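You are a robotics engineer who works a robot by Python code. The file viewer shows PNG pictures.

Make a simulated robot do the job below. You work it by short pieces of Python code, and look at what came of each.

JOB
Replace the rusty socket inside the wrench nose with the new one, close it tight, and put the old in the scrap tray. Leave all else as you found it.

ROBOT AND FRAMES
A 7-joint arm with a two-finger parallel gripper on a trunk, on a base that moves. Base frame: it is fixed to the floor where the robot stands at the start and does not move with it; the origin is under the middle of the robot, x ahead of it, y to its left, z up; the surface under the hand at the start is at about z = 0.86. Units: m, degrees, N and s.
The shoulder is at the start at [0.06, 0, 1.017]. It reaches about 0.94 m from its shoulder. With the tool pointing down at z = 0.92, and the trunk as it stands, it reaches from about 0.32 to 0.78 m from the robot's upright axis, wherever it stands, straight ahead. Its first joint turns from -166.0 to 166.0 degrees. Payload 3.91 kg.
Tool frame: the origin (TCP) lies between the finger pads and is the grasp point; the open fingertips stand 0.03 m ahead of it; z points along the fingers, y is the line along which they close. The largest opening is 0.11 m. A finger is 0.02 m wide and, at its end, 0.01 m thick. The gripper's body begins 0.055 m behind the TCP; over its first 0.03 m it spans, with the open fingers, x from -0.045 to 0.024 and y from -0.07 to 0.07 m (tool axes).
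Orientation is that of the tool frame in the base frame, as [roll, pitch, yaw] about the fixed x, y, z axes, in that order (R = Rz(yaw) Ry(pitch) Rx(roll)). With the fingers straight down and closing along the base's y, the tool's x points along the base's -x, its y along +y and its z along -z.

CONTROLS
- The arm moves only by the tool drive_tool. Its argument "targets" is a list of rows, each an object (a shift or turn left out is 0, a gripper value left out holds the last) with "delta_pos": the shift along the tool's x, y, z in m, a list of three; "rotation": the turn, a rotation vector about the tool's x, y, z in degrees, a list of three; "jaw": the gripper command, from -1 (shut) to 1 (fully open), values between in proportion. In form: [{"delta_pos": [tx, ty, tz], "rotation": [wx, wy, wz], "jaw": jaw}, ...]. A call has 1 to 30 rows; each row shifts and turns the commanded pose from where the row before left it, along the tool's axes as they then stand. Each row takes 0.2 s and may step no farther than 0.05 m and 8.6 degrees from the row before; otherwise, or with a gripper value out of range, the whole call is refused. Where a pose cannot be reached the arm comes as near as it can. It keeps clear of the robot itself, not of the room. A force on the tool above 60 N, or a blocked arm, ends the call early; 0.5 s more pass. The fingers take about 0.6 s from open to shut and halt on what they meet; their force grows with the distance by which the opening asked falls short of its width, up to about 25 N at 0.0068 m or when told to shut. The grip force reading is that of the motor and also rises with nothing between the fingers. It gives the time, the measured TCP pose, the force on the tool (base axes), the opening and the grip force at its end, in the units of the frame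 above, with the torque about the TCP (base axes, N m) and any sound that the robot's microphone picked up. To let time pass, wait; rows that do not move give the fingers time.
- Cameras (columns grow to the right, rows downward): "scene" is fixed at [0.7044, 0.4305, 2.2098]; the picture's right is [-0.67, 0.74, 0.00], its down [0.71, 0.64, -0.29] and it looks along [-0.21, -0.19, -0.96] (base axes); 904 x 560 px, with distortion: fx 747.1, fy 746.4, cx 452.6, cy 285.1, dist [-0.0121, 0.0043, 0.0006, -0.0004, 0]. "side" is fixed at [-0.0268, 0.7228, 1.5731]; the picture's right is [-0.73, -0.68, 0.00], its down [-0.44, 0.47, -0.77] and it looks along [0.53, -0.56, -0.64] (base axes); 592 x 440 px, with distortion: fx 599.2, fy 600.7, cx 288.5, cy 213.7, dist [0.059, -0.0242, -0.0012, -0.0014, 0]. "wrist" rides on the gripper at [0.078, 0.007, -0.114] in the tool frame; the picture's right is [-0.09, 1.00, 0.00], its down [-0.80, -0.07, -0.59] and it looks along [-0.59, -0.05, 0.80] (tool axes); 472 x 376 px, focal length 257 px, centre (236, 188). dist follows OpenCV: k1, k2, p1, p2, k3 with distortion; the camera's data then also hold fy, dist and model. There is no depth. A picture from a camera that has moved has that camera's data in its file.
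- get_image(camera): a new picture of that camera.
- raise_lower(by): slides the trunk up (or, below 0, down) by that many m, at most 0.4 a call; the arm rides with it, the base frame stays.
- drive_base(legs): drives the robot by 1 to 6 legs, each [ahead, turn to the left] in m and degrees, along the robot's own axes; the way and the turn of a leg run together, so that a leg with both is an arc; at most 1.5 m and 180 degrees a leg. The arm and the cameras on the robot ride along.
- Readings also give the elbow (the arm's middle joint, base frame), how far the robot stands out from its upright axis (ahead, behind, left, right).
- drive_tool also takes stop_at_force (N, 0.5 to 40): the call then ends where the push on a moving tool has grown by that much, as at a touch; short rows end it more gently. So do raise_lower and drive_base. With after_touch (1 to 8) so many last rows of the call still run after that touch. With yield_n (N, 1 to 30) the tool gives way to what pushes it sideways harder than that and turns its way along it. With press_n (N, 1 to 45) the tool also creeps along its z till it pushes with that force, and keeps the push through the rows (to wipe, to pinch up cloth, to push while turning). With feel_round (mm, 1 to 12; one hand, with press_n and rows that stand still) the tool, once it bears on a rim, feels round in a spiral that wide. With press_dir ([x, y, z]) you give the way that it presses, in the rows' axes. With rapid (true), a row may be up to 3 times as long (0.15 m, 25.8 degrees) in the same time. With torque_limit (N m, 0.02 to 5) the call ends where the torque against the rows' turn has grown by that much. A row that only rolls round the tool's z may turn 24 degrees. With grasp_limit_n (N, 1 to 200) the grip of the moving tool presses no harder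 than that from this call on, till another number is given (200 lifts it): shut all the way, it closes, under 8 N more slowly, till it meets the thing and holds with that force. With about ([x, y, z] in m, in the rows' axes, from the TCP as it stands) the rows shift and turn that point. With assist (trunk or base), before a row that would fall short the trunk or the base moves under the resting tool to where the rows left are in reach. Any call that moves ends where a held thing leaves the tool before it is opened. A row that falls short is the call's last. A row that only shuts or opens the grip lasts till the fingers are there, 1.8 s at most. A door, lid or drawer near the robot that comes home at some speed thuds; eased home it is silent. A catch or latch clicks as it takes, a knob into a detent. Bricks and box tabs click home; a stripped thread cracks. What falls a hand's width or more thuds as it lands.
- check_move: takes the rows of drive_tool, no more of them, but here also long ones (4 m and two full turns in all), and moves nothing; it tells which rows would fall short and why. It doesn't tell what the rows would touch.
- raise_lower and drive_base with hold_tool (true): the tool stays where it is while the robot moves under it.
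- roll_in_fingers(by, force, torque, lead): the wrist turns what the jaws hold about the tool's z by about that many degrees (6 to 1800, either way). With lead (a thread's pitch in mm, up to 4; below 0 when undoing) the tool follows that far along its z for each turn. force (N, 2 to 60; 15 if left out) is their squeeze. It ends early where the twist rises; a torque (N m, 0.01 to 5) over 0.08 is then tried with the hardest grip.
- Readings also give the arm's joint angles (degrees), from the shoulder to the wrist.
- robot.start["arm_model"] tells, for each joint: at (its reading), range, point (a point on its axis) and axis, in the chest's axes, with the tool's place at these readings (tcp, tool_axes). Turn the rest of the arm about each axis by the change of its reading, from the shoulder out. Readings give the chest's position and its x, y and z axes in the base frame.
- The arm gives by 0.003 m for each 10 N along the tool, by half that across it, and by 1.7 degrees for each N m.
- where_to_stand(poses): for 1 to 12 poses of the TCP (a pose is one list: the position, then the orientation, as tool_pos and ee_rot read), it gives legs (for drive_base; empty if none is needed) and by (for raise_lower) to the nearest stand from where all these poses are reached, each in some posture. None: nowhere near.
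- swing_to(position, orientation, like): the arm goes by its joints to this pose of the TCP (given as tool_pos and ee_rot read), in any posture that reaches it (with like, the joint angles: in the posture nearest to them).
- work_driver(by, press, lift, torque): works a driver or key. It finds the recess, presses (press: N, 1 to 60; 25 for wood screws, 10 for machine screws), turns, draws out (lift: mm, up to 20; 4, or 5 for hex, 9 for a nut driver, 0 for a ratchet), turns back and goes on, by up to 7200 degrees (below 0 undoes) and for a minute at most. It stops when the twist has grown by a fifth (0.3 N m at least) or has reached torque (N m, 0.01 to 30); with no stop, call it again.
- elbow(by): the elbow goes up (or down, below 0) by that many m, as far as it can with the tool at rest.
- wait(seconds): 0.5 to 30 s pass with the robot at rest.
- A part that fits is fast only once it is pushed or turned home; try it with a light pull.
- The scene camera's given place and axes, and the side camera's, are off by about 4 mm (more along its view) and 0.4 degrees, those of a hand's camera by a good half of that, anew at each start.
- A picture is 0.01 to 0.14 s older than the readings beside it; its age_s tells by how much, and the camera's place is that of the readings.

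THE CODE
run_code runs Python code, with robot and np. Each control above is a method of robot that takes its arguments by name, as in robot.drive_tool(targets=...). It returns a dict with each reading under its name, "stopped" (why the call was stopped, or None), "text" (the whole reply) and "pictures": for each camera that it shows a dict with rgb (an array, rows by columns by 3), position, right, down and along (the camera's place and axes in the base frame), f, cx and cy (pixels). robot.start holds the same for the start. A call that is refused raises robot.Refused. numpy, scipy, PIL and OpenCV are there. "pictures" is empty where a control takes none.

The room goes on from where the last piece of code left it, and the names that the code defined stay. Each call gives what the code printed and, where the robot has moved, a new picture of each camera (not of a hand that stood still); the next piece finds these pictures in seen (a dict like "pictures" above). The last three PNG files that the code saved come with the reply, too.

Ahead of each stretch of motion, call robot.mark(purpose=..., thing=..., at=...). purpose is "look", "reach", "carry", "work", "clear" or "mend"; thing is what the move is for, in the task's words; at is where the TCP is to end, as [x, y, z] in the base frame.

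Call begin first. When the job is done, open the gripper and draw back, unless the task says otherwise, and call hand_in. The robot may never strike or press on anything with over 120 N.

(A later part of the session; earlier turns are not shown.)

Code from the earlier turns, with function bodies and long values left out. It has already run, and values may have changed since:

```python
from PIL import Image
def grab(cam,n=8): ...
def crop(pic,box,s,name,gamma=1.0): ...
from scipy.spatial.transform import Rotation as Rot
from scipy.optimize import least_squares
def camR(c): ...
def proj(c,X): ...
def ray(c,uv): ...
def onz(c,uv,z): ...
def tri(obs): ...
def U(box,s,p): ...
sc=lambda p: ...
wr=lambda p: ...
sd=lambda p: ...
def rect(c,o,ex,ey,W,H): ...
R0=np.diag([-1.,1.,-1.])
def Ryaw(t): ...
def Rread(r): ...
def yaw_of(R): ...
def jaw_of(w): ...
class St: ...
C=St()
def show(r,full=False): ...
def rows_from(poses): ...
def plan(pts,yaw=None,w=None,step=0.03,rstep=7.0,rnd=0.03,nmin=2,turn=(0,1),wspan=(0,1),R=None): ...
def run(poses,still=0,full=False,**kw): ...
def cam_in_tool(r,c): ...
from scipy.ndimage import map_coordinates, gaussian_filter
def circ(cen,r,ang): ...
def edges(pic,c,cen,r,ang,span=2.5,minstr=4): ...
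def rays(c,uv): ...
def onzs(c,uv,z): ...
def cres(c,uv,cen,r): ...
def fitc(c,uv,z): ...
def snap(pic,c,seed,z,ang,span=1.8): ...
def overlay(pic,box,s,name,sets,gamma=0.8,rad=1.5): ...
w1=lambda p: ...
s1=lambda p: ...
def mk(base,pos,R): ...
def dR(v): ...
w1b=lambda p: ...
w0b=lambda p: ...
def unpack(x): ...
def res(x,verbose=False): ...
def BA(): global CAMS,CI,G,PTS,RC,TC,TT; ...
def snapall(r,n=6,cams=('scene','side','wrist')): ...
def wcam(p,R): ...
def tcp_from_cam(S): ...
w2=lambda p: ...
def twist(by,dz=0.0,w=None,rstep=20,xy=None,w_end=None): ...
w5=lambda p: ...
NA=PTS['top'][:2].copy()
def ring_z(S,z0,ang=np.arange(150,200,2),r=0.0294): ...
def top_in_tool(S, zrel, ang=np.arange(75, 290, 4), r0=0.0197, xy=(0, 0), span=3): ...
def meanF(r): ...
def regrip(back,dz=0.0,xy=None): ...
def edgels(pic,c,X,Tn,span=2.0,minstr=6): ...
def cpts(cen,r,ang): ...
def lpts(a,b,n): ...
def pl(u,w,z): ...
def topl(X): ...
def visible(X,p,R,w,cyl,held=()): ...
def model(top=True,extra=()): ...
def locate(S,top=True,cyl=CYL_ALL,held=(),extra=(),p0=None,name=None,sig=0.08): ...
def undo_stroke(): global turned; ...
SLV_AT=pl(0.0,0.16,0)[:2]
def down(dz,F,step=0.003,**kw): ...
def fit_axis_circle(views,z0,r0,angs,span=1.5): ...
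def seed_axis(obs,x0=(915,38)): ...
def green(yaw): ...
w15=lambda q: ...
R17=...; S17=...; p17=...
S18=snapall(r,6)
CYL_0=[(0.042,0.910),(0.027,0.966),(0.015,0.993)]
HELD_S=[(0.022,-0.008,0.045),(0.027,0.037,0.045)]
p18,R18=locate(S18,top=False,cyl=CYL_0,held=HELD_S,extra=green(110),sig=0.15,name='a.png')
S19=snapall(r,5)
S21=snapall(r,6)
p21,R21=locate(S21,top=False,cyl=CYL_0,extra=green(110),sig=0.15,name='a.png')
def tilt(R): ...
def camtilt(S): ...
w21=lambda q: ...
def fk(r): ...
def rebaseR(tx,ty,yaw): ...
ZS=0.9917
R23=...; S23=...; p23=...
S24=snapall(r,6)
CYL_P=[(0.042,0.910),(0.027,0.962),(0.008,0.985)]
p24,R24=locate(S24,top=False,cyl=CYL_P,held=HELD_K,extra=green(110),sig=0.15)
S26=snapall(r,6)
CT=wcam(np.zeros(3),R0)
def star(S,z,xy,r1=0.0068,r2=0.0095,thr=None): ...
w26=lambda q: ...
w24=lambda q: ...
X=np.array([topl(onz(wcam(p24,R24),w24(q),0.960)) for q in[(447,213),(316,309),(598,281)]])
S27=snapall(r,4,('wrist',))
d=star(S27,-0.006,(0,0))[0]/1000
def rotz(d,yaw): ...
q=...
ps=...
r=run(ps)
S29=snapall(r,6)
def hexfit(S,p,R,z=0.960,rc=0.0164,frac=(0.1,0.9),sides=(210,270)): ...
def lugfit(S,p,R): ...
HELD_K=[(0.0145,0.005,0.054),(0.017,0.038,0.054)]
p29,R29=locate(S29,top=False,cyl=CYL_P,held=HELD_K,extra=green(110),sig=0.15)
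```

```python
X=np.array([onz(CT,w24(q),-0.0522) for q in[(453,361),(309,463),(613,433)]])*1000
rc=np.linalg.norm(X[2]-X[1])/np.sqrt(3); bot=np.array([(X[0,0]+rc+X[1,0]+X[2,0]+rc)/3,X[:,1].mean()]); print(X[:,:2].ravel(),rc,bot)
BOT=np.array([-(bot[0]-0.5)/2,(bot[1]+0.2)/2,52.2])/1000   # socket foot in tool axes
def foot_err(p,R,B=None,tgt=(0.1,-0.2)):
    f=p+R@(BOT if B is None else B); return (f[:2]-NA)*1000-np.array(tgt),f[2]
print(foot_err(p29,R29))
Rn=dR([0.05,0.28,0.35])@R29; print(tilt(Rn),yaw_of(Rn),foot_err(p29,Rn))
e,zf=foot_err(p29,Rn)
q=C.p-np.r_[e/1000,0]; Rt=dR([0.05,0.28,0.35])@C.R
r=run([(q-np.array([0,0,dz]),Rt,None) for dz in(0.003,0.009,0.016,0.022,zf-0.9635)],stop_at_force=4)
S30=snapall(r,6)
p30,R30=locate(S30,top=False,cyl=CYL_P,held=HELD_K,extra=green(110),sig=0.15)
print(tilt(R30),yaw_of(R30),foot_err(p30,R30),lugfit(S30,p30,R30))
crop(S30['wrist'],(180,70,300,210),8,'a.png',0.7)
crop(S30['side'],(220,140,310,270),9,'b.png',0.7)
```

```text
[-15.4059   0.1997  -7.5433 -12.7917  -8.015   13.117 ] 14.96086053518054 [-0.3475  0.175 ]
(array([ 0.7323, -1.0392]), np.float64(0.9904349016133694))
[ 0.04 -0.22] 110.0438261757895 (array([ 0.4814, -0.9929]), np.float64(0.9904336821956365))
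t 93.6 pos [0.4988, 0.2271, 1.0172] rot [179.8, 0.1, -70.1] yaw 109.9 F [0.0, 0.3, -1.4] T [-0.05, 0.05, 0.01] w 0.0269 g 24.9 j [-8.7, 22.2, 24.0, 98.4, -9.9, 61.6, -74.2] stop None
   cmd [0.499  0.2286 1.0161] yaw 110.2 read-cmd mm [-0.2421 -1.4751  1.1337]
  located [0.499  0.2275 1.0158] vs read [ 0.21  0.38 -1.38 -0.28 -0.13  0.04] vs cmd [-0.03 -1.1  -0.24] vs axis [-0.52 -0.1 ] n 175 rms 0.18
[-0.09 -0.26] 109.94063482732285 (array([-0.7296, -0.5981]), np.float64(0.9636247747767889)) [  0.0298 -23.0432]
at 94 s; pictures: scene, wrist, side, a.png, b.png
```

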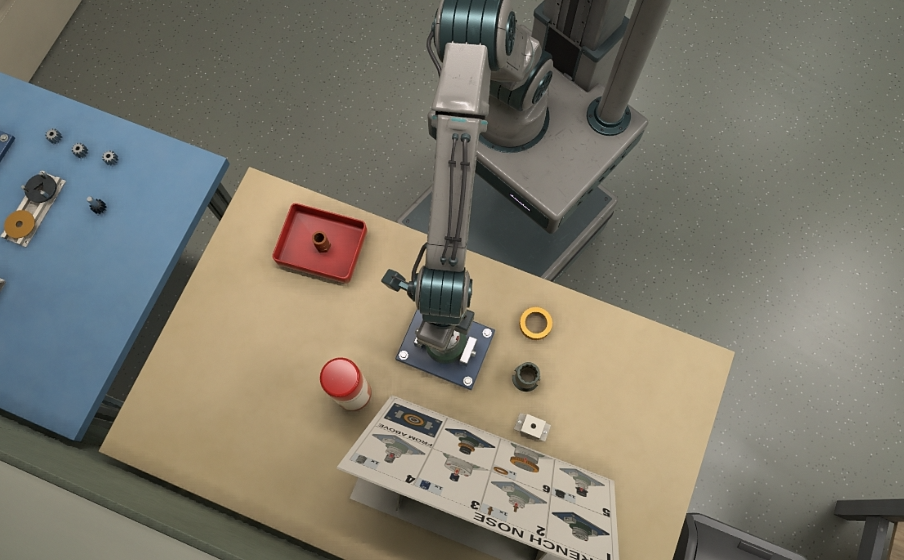

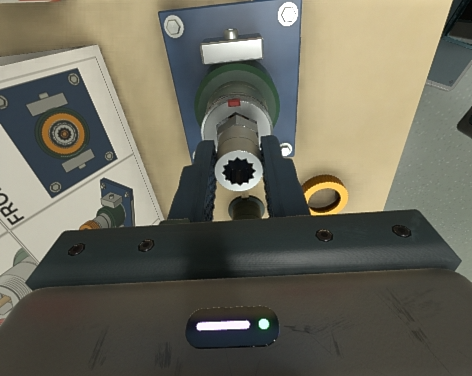

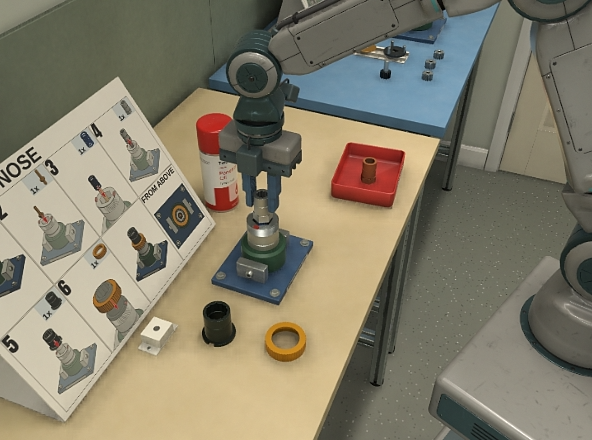

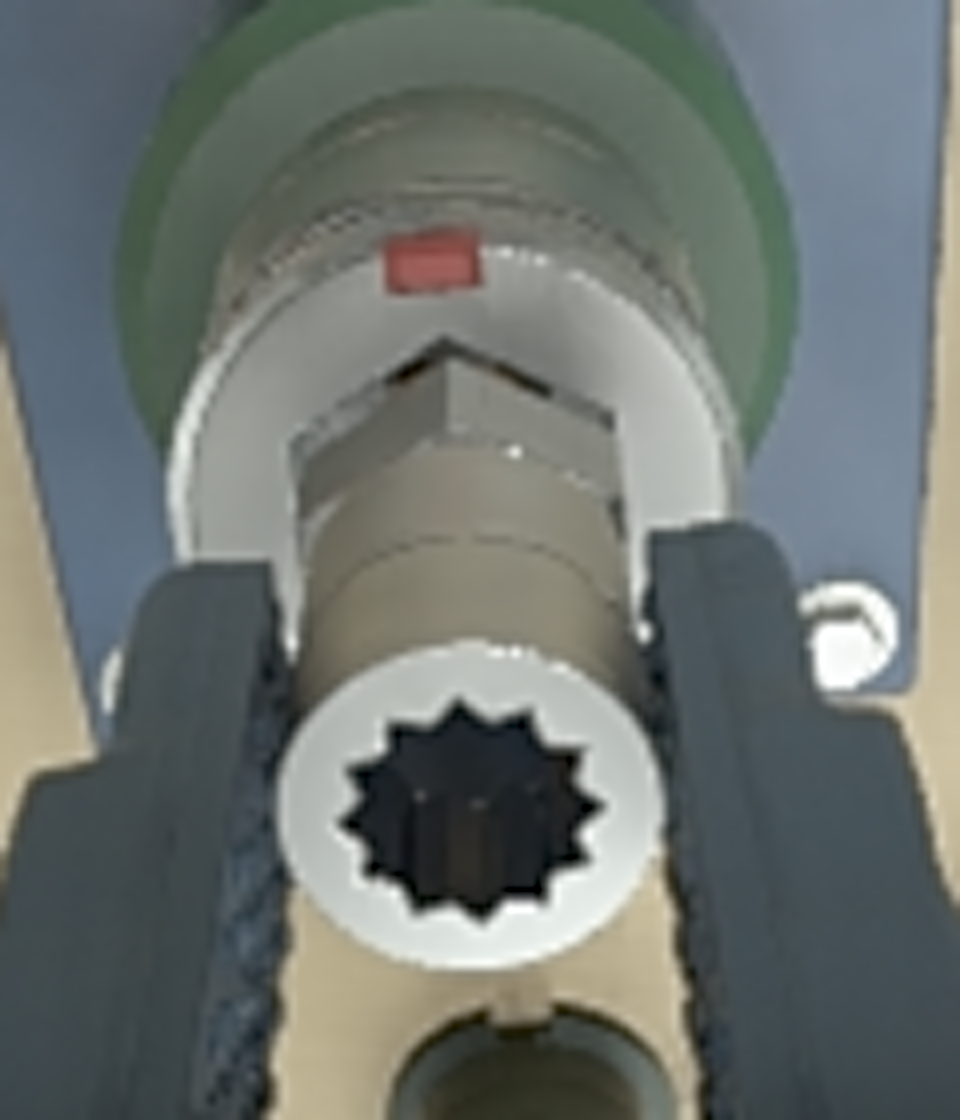

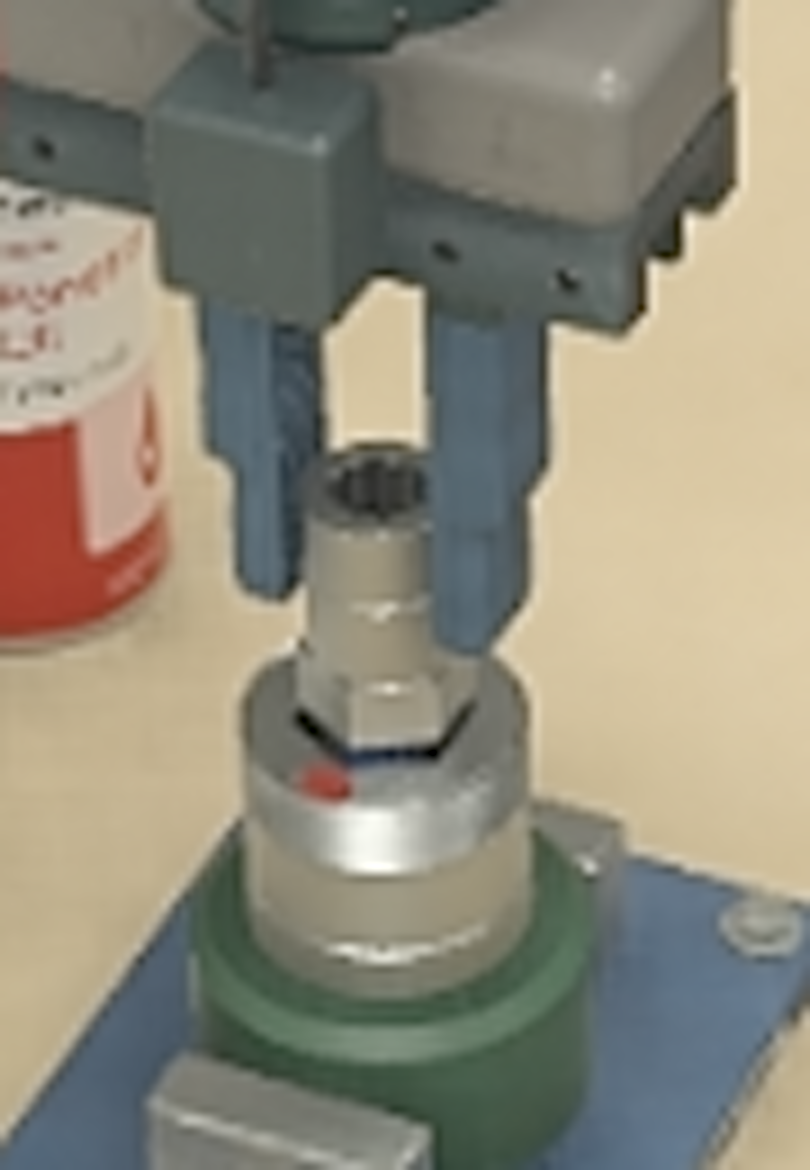

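```python
q=C.p+np.array([0.0008,0.0005,0])
r=run([(q-np.array([0,0,dz]),C.R,None) for dz in(0.0005,0.0025,0.005,0.008,0.011,0.014,0.016,0.018,0.020,0.022)],stop_at_force=7)
S31=snapall(r,6)
p31,R31=locate(S31,top=False,cyl=CYL_P,held=HELD_K,extra=green(110),sig=0.15)
print(tilt(R31),yaw_of(R31),foot_err(p31,R31),'top z',p31[2]-0.0062)
print('in grip',top_in_tool(S31,-0.0062,np.arange(0,360,4),0.0133,span=2.5)[:2])
crop(S31['wrist'],(180,70,300,210),8,'a.png',0.7)
crop(S31['side'],(220,140,310,270),9,'b.png',0.7)
```

```text
time: 95.1
tool_pos: [0.5002, 0.2294, 1.0129]
ee_rot: [179.9, 0.1, -70.1]
contact_force: [0.6, 0.4, 0.9]
torque: [0.01, -0.04, -0.04]
gripper_width: 0.0269
grasp_force: 25.3
joint angles: [-8.9, 22.7, 23.9, 98.4, -10.2, 61.1, -73.9]
elbow: [0.2347, 0.044, 1.3542]
joints allow a turn about the tool's z of: [310.0, -140.0]
trunk travel left (down, up): [-0.462, 0.148]
robot x, y, heading: [-0.0017, -0.0006, -0.2]
stands out: [0.561, 0.25, 0.284, 0.258]
chest position: [-0.0002, -0.0001, 1.017]
chest axes: [[1.0, 0.0, 0.0], [0.0, 1.0, -0.0001], [0.0, 0.0001, 1.0]]
stopped in row 5: the force on the tool changed by as much as was asked; the commanded pose now lies on the row's line, as far along as the tool got
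   cmd [0.4998 0.2291 0.9941] yaw 110.2 read-cmd mm [ 0.3579  0.3249 18.8337]
  located [0.5006 0.2288 1.0121] vs read [ 0.36 -0.62 -0.81 -0.28 -0.16  0.04] vs cmd [ 0.72 -0.3  18.03] vs axis [1.04 1.19] n 174 rms 0.18
[ 0.03 -0.22] 109.94383090618304 (array([0.9351, 0.7365]), np.float64(0.9598938138172535)) top z 1.0058917202702131
in grip (array([-0.5621,  0.177 , 13.2717]), np.float64(0.13613668365829013))
at 95 s; pictures: scene, wrist, side, a.png, b.png
```

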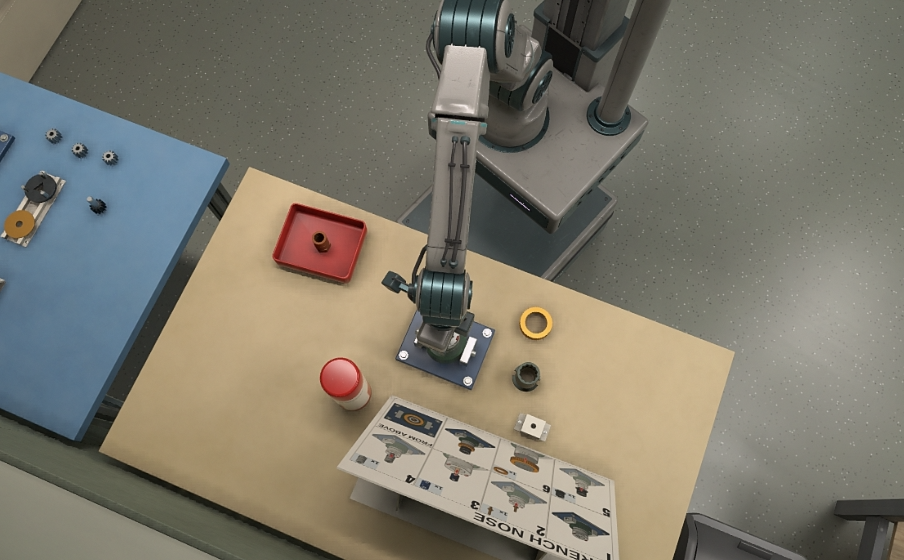

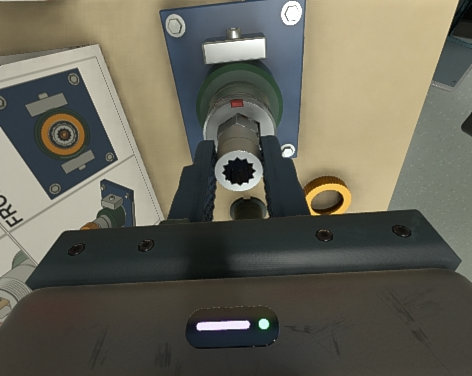

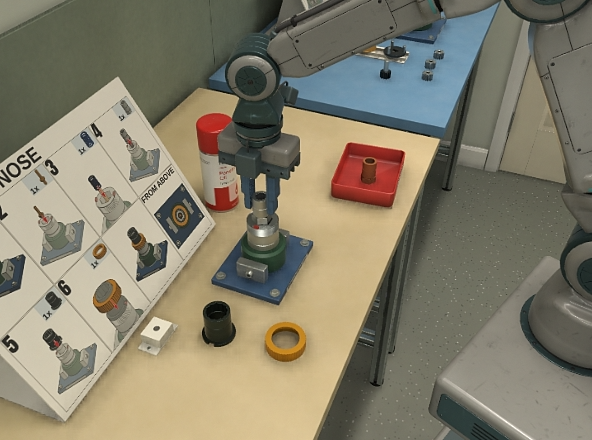

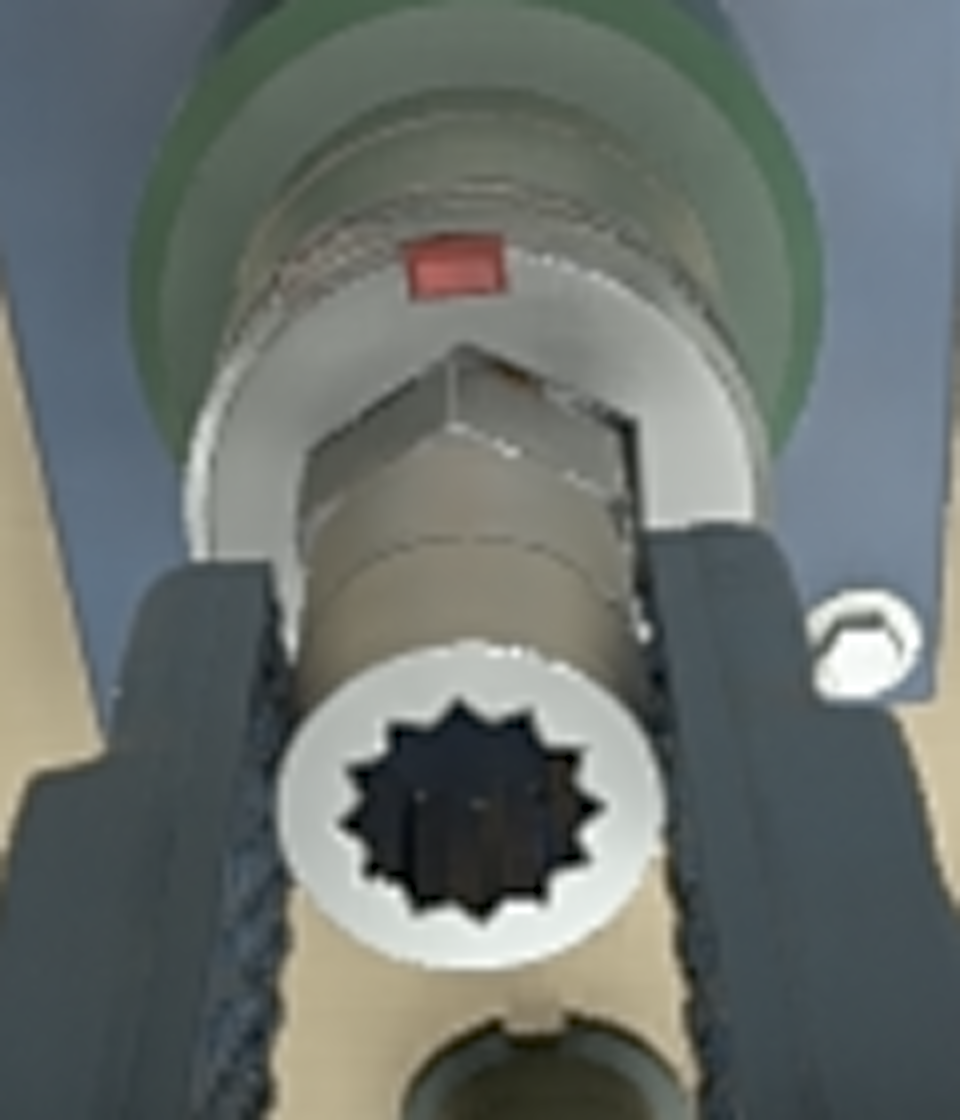

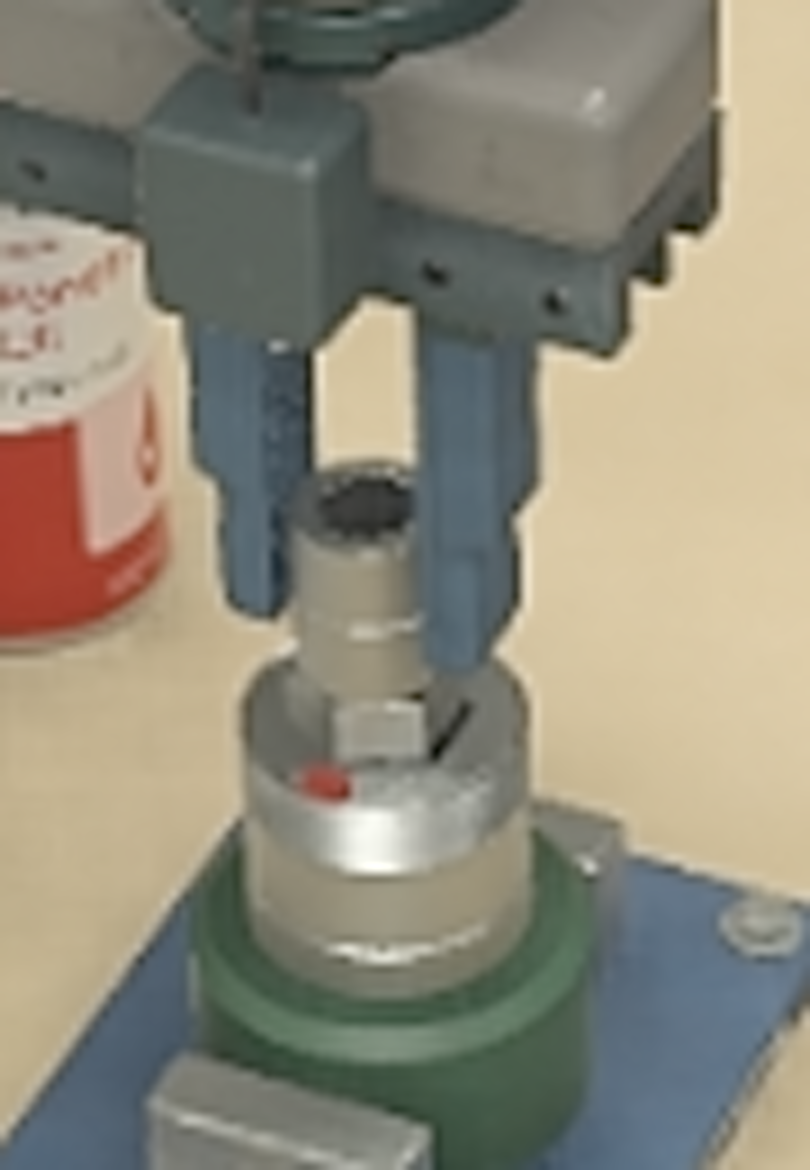

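```python
C.p=np.array([p31[0],p31[1],1.0115])
robot.mark(purpose='work',thing='new socket (seat it in the hex pocket)',at=[NA[0],NA[1],0.998])
q=C.p+np.array([-0.0008,-0.0006,0])
r=run([(q+np.array([0,0,0.0002]),C.R,None),(q,C.R,None),(q-np.array([0,0,0.0012]),C.R,None)],still=2)
S32=snapall(r,4)
p32,R32=locate(S32,top=False,cyl=CYL_P,held=HELD_K,extra=green(110),sig=0.15)
e,zf=foot_err(p32,R32); print(e,zf)
if zf<0.959 and meanF(r)[2]<1.5:
    q=C.p.copy()
    r=run([(q-np.array([0,0,dz]),C.R,None) for dz in(0.003,0.007,0.010,0.012,0.0135,0.015,0.0165)],stop_at_force=8)
    S32=snapall(r,4)
    p32,R32=locate(S32,top=False,cyl=CYL_P,held=HELD_K,extra=green(110),sig=0.15)
    print(foot_err(p32,R32),'top z',p32[2]-0.0062)
print('in grip',top_in_tool(S32,-0.0062,np.arange(0,360,4),0.0133,span=2.5)[:2])
crop(S32['wrist'],(180,70,300,210),8,'a.png',0.7)
crop(S32['side'],(220,140,310,270),9,'b.png',0.7)
```

```text
t 96.2 pos [0.4985, 0.2269, 1.0102] rot [179.8, 0.1, -70.1] yaw 109.9 F [0.1, 0.1, -0.6] T [0.01, 0.04, 0.0] w 0.0269 g 25.1 j [-8.8, 22.6, 23.9, 98.8, -10.1, 60.9, -74.0] stop None
   mean force: [0.31, 0.13, -1.06]
   cmd [0.4998 0.2282 1.0103] yaw 110.2 read-cmd mm [-1.2642 -1.2769 -0.1   ]
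  located [0.4994 0.2279 1.0105] vs read [ 0.89  1.    0.28 -0.3  -0.12  0.05] vs cmd [-0.37 -0.28  0.18] vs axis [-0.13  0.32] n 170 rms 0.17
[-0.3584 -0.192 ] 0.9582851729940327
time: 98.4
tool_pos: [0.4983, 0.2281, 0.9972]
ee_rot: [179.9, 0.1, -70.1]
contact_force: [0.2, -0.4, 0.5]
torque: [0.0, -0.03, -0.01]
gripper_width: 0.0269
grasp_force: 24.6
joint angles: [-8.9, 23.3, 23.7, 99.9, -10.6, 59.0, -73.6]
elbow: [0.2386, 0.0417, 1.3527]
joints allow a turn about the tool's z of: [310.0, -140.0]
trunk travel left (down, up): [-0.462, 0.148]
robot x, y, heading: [-0.0017, -0.0006, -0.2]
stands out: [0.56, 0.25, 0.283, 0.258]
chest position: [-0.0002, -0.0001, 1.017]
chest axes: [[1.0, 0.0, 0.0], [0.0, 1.0, -0.0001], [0.0, 0.0001, 1.0]]
stopped in row 7: the force on the tool changed by as much as was asked; the commanded pose now lies on the row's line, as far along as the tool got
   cmd [0.4998 0.2282 0.9938] yaw 110.2 read-cmd mm [-1.4642 -0.0769  3.4   ]
  located [0.4993 0.2279 0.9979] vs read [ 1.05 -0.21  0.67 -0.4  -0.13  0.09] vs cmd [-0.42 -0.29  4.07] vs axis [-0.18  0.31] n 171 rms 0.23
(array([-0.3044, -0.2606]), np.float64(0.9456704869642863)) top z 0.9916668747689005
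in grip (array([-0.5797,  0.1767, 13.2792]), np.float64(0.1259003740938441))
at 98 s; pictures: scene, wrist, side, a.png, b.png
```

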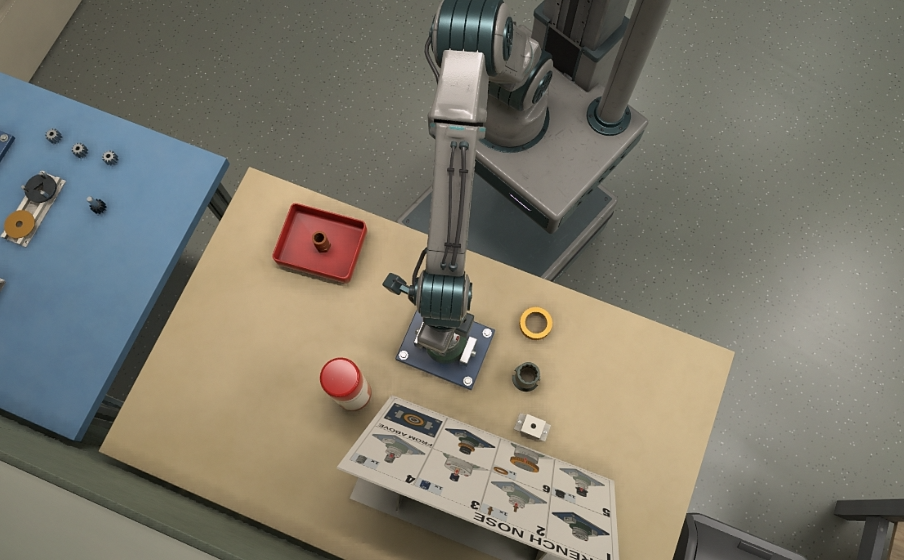

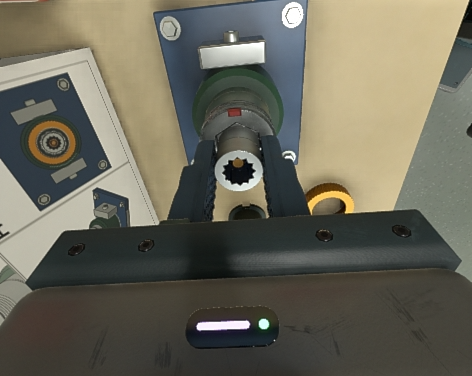

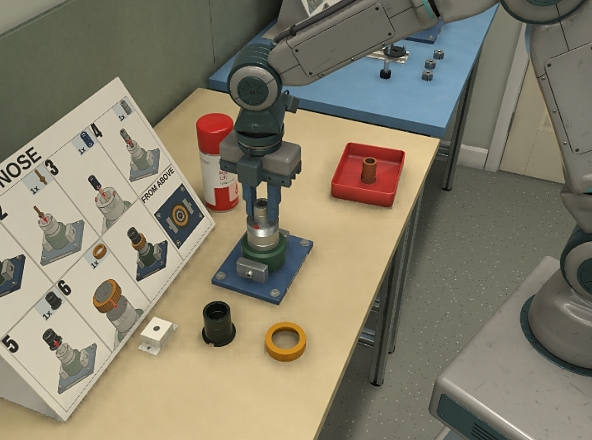

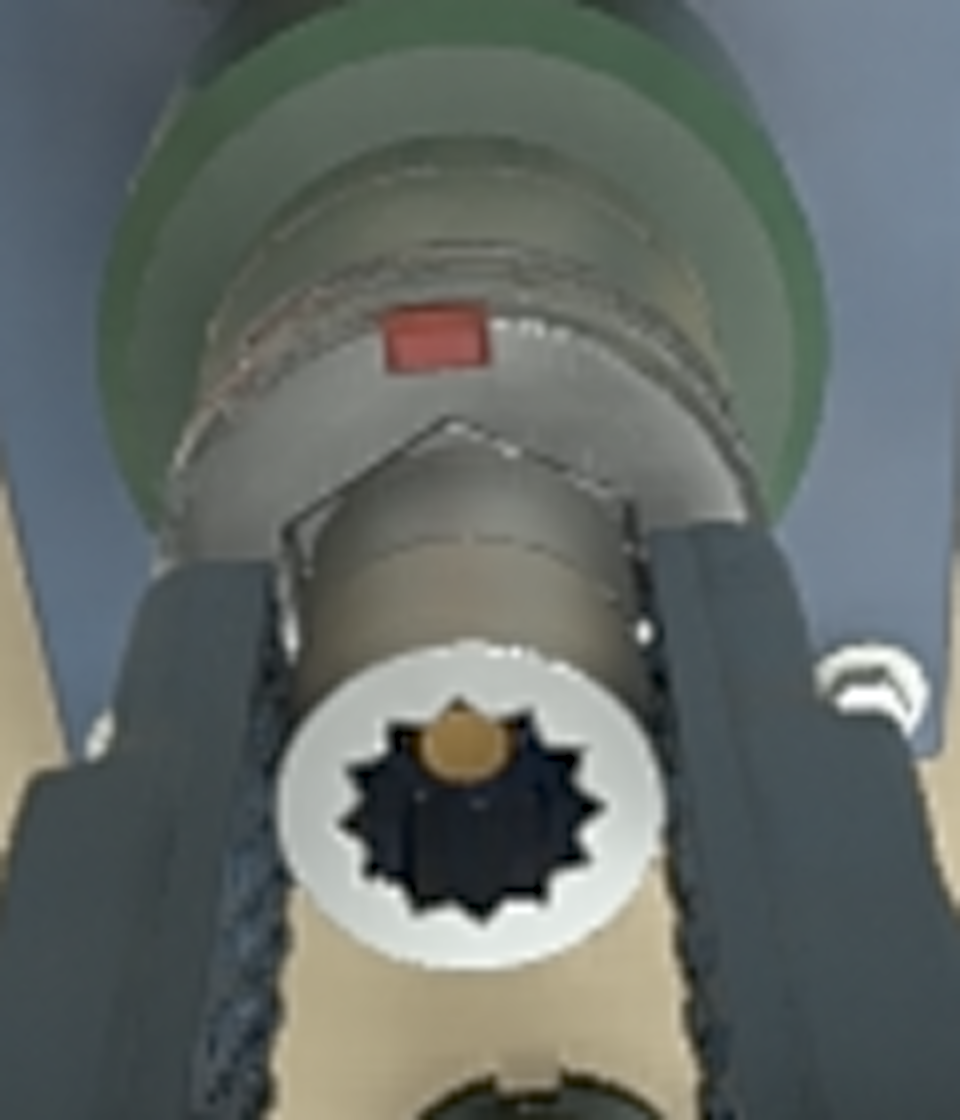

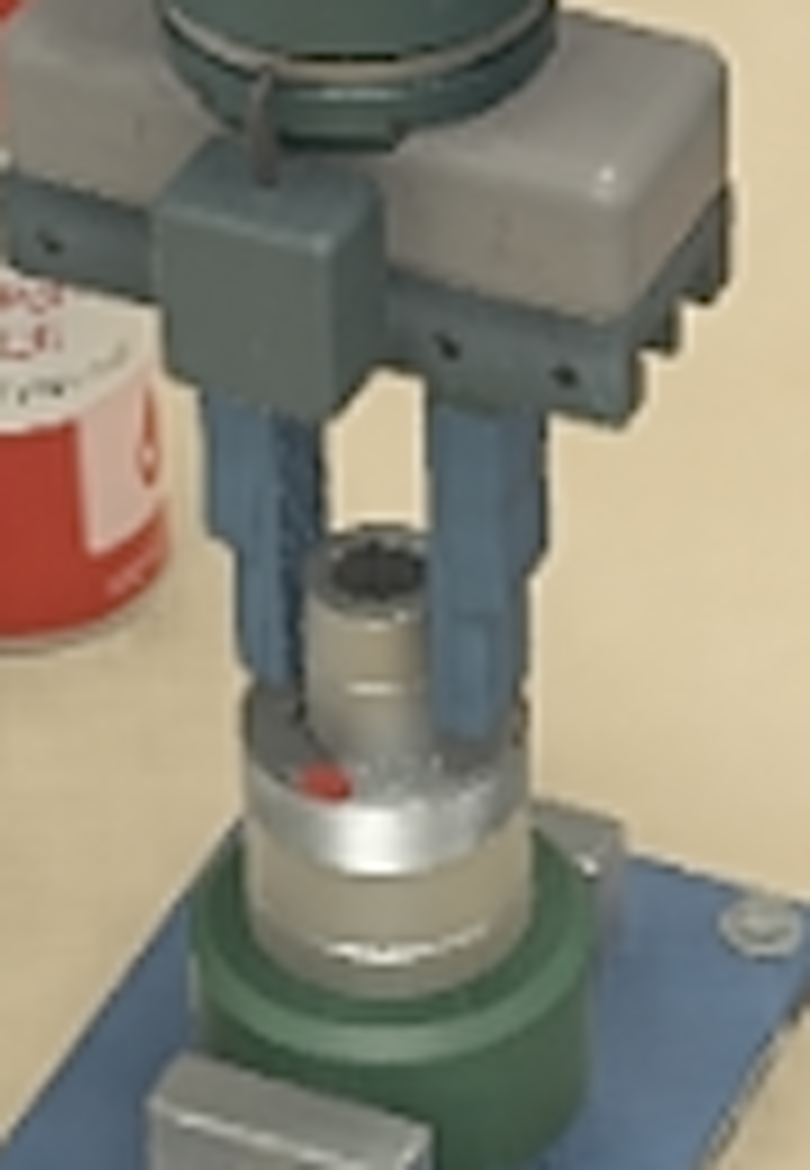

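```python
C.p=np.array([p32[0],p32[1],0.9975]); rebaseR(0.0,-0.05,109.95)
robot.mark(purpose='clear',thing='new socket',at=[NA[0],NA[1],1.036])
q=C.p.copy()
r=run([(q,C.R.copy(),0.044),(q+np.array([0,0,0.006]),C.R.copy(),None),(q+np.array([0,0,0.022]),C.R.copy(),None),(q+np.array([0,0,0.038]),C.R.copy(),None)])
S33=snapall(r,4,('wrist','side'))
robot.mark(purpose='reach',thing='black outer sleeve',at=[SLV_AT[0],SLV_AT[1],0.903])
r=run(plan([[NA[0],NA[1],1.05],[SLV_AT[0],SLV_AT[1],1.05],[SLV_AT[0]+0.0005,SLV_AT[1]-0.0005,0.903]],yaw=110.2,w=0.056,wspan=(0,0.4),rnd=[0.012,0.07],step=0.034))
S34=snapall(r,6)
ZT=1.0092-p17[2]
print('ref',ZT,top_in_tool(S17,ZT,np.arange(0,360,4),0.0197)[:2],top_in_tool(S19,ZT,np.arange(0,360,4),0.0197)[:2])
for z in(ZT-0.001,ZT,ZT+0.001): print(z,top_in_tool(S34,z,np.arange(0,360,4),0.0197)[:2])
crop(S33['wrist'],(180,70,300,210),8,'a.png',0.7)
crop(S34['wrist'],(180,70,300,220),8,'b.png',0.6)
```

```text
t 100.1 pos [0.4998, 0.2278, 1.036] rot [179.9, 0.0, -70.1] yaw 109.9 F [-0.1, -0.3, 0.2] T [0.0, -0.02, 0.03] w 0.0435 g 0.0 j [-8.5, 21.1, 24.3, 96.5, -9.4, 64.4, -74.6] stop None
   cmd [0.4993 0.2279 1.0355] yaw 110.0 read-cmd mm [ 0.4546 -0.0903  0.5   ]
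t 102.8 pos [0.4445, 0.3773, 0.9044] rot [179.9, 0.0, -70.1] yaw 109.9 F [0.6, 0.3, -0.6] T [0.0, 0.01, -0.01] w 0.0555 g 0.0 j [-27.4, 36.8, 23.9, 95.7, -18.1, 51.3, -51.6] stop None
   cmd [0.4447 0.3772 0.903 ] yaw 110.2 read-cmd mm [-0.2156  0.0811  1.4   ]
ref 0.006590074171047178 (array([-0.4868,  0.1337, 19.5256]), np.float64(0.15732914685515326)) (array([-0.4597,  0.1374, 19.5189]), np.float64(0.16298732222271478))
0.005590074171047178 (array([-1.3459, -0.0653, 19.537 ]), np.float64(0.18076879782929622))
0.006590074171047178 (array([-2.0518, -0.0131, 19.35  ]), np.float64(0.1667318702578065))
0.007590074171047178 (array([-2.5706,  0.0949, 19.1917]), np.float64(0.16961229838591518))
at 103 s; pictures: scene, wrist, side, a.png, b.png
```

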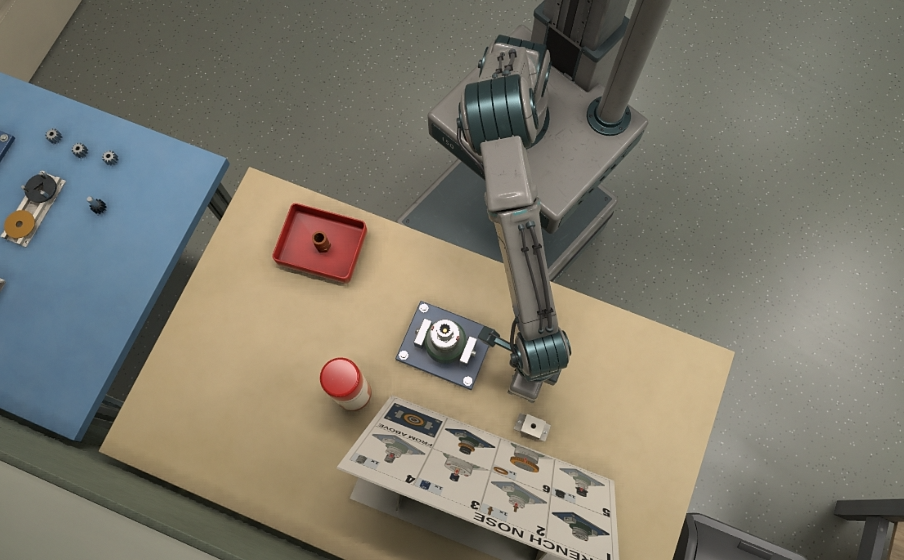

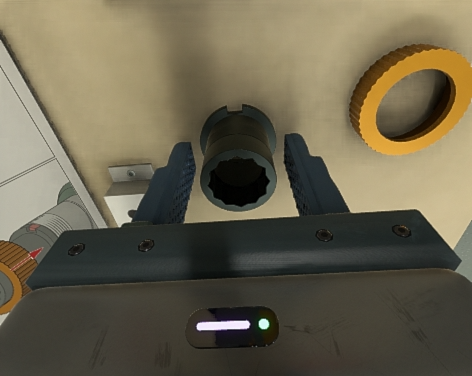

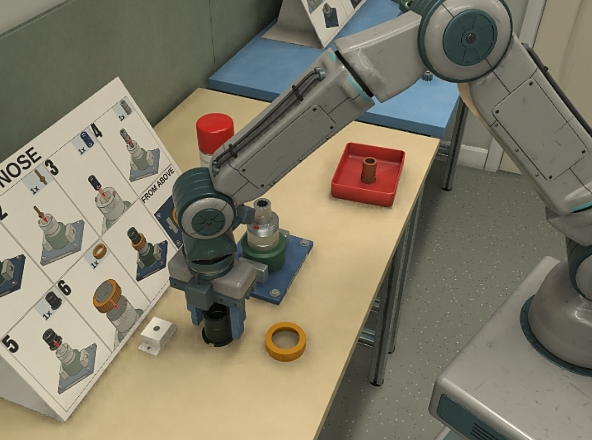

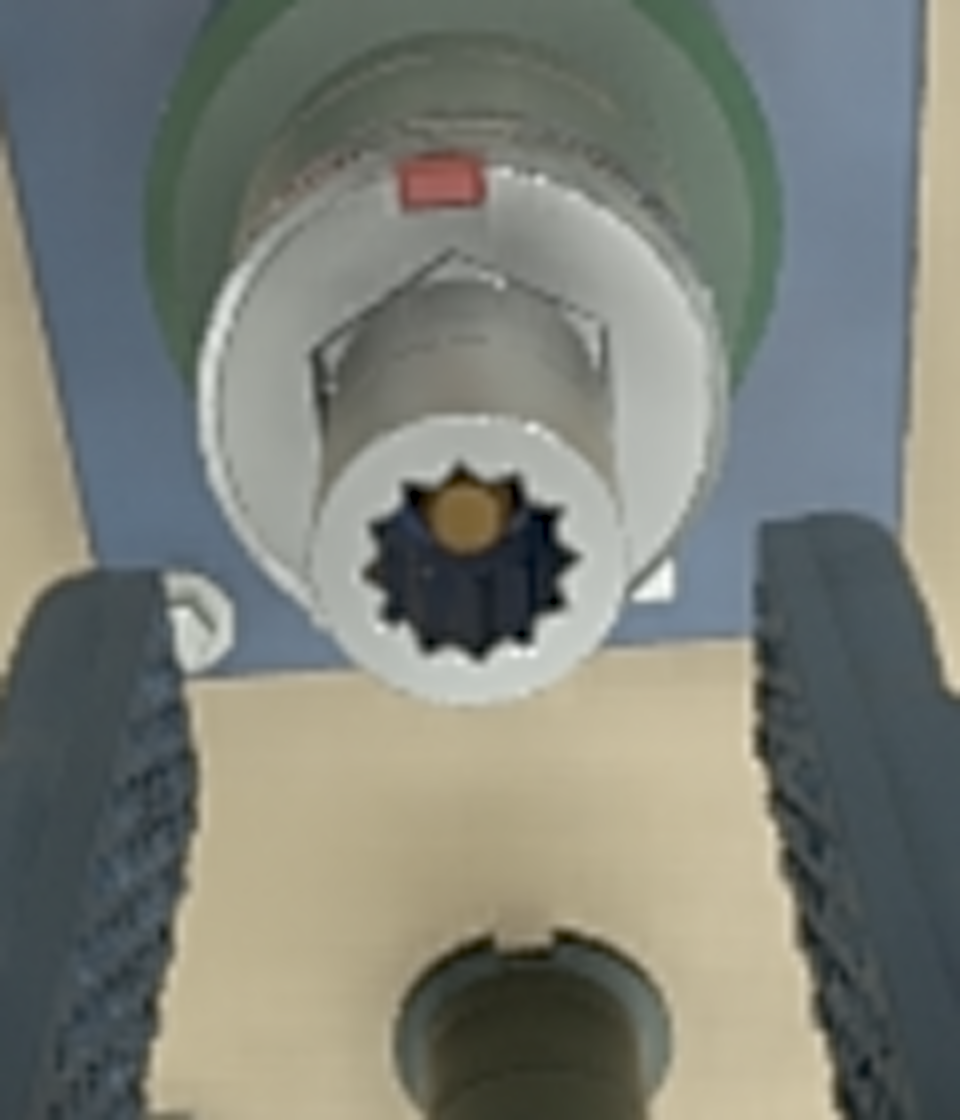

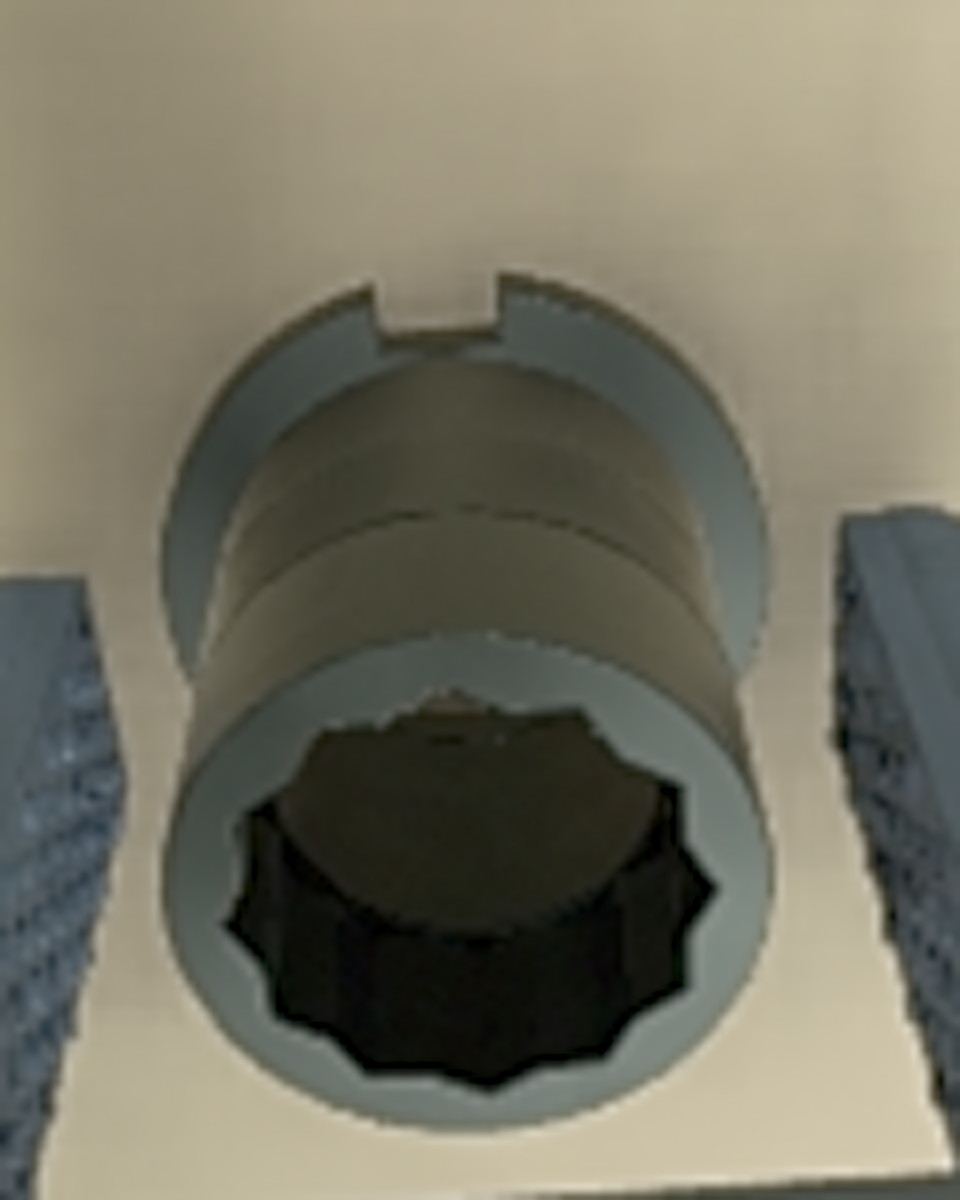

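```python
q=C.p+rotz((-0.0008,-0.0001),110)+np.array([0,0,-0.0009])
r=run([(q,C.R,0.046),(q,C.R,0.0)],still=1)
S35=snapall(r,4,('wrist',))
for z in(ZT-0.001,ZT,ZT+0.001): print(z,top_in_tool(S35,z,np.arange(0,360,4),0.0197)[:2])
assert abs(r['gripper_width']-0.04)<0.002
robot.mark(purpose='carry',thing='black outer sleeve (back over the new socket, notches on the lugs)',at=[NA[0],NA[1],1.003])
r=run(plan([[C.p[0],C.p[1],1.074],[NA[0]-0.0003,NA[1],1.074],[NA[0]-0.0003,NA[1],1.042]],rnd=[0.075,0.025],step=0.034),still=1)
S36=snapall(r,6)
p36,R36=locate(S36,top=False,cyl=CYL_0,held=HELD_S,extra=green(110),sig=0.15)
print('tilt',tilt(R36),yaw_of(R36),'ref',(p17[:2]-NA)*1000,tilt(R17),yaw_of(R17),'lug',lugfit(S36,p36,R36),lugfit(S18,p18,R18))
for z in(ZT-0.001,ZT,ZT+0.001): print(z,top_in_tool(S36,z,np.arange(0,360,4),0.0197)[:2])
crop(S36['wrist'],(180,70,300,220),8,'a.png',0.6)
im=Image.new('RGB',(1200,900))
for i,S in enumerate((S19,S35)): im.paste(crop(S['wrist'],(206,98,266,120),20,None,0.6),(0,450*i))
im.save('b.png')
```

```text
t 103.7 pos [0.4434, 0.3753, 0.9046] rot [179.8, 0.0, -69.6] yaw 110.4 F [-0.2, 1.2, 0.1] T [0.05, 0.04, -0.01] w 0.0398 g 24.8 j [-27.3, 36.9, 23.9, 95.8, -18.2, 51.3, -51.9] stop None
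   mean force: [0.44, -0.22, 0.24]
   cmd [0.4451 0.3765 0.9021] yaw 110.2 read-cmd mm [-1.6832 -1.2013  2.5   ]
0.005590074171047178 (array([-0.3008,  0.1193, 19.6456]), np.float64(0.1535220759289569))
0.006590074171047178 (array([-1.0248,  0.1652, 19.4677]), np.float64(0.1687795888591036))
0.007590074171047178 (array([-1.7476,  0.2293, 19.2785]), np.float64(0.14765349290631458))
t 106.6 pos [0.499, 0.227, 1.0422] rot [179.8, 0.0, -69.6] yaw 110.4 F [-0.3, 0.4, -2.8] T [-0.01, 0.02, 0.01] w 0.0398 g 24.9 j [-7.9, 20.8, 24.9, 95.8, -9.4, 65.5, -75.1] stop None
   cmd [0.4992 0.2276 1.042 ] yaw 110.2 read-cmd mm [-0.2235 -0.5822  0.2   ]
  located [0.4995 0.2273 1.0425] vs read [ 0.54  0.25  0.27 -0.37 -0.13 -0.02] vs cmd [ 0.32 -0.33  0.47] vs axis [ 0.02 -0.33] n 173 rms 0.19
tilt [-0.06 -0.44] 110.38226004028758 ref [0.3452 0.5038] [ 0.17 -0.33] 110.2186499697377 lug [ -0.2461 -22.91  ] [  0.127  -22.8388]
0.005590074171047178 (array([-0.3828,  0.1249, 19.6702]), np.float64(0.1648045673824783))
0.006590074171047178 (array([-1.104 ,  0.1766, 19.4871]), np.float64(0.16522732264724643))
0.007590074171047178 (array([-1.8279,  0.225 , 19.3044]), np.float64(0.1609687598481415))
at 107 s; pictures: scene, wrist, side, a.png, b.png
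```

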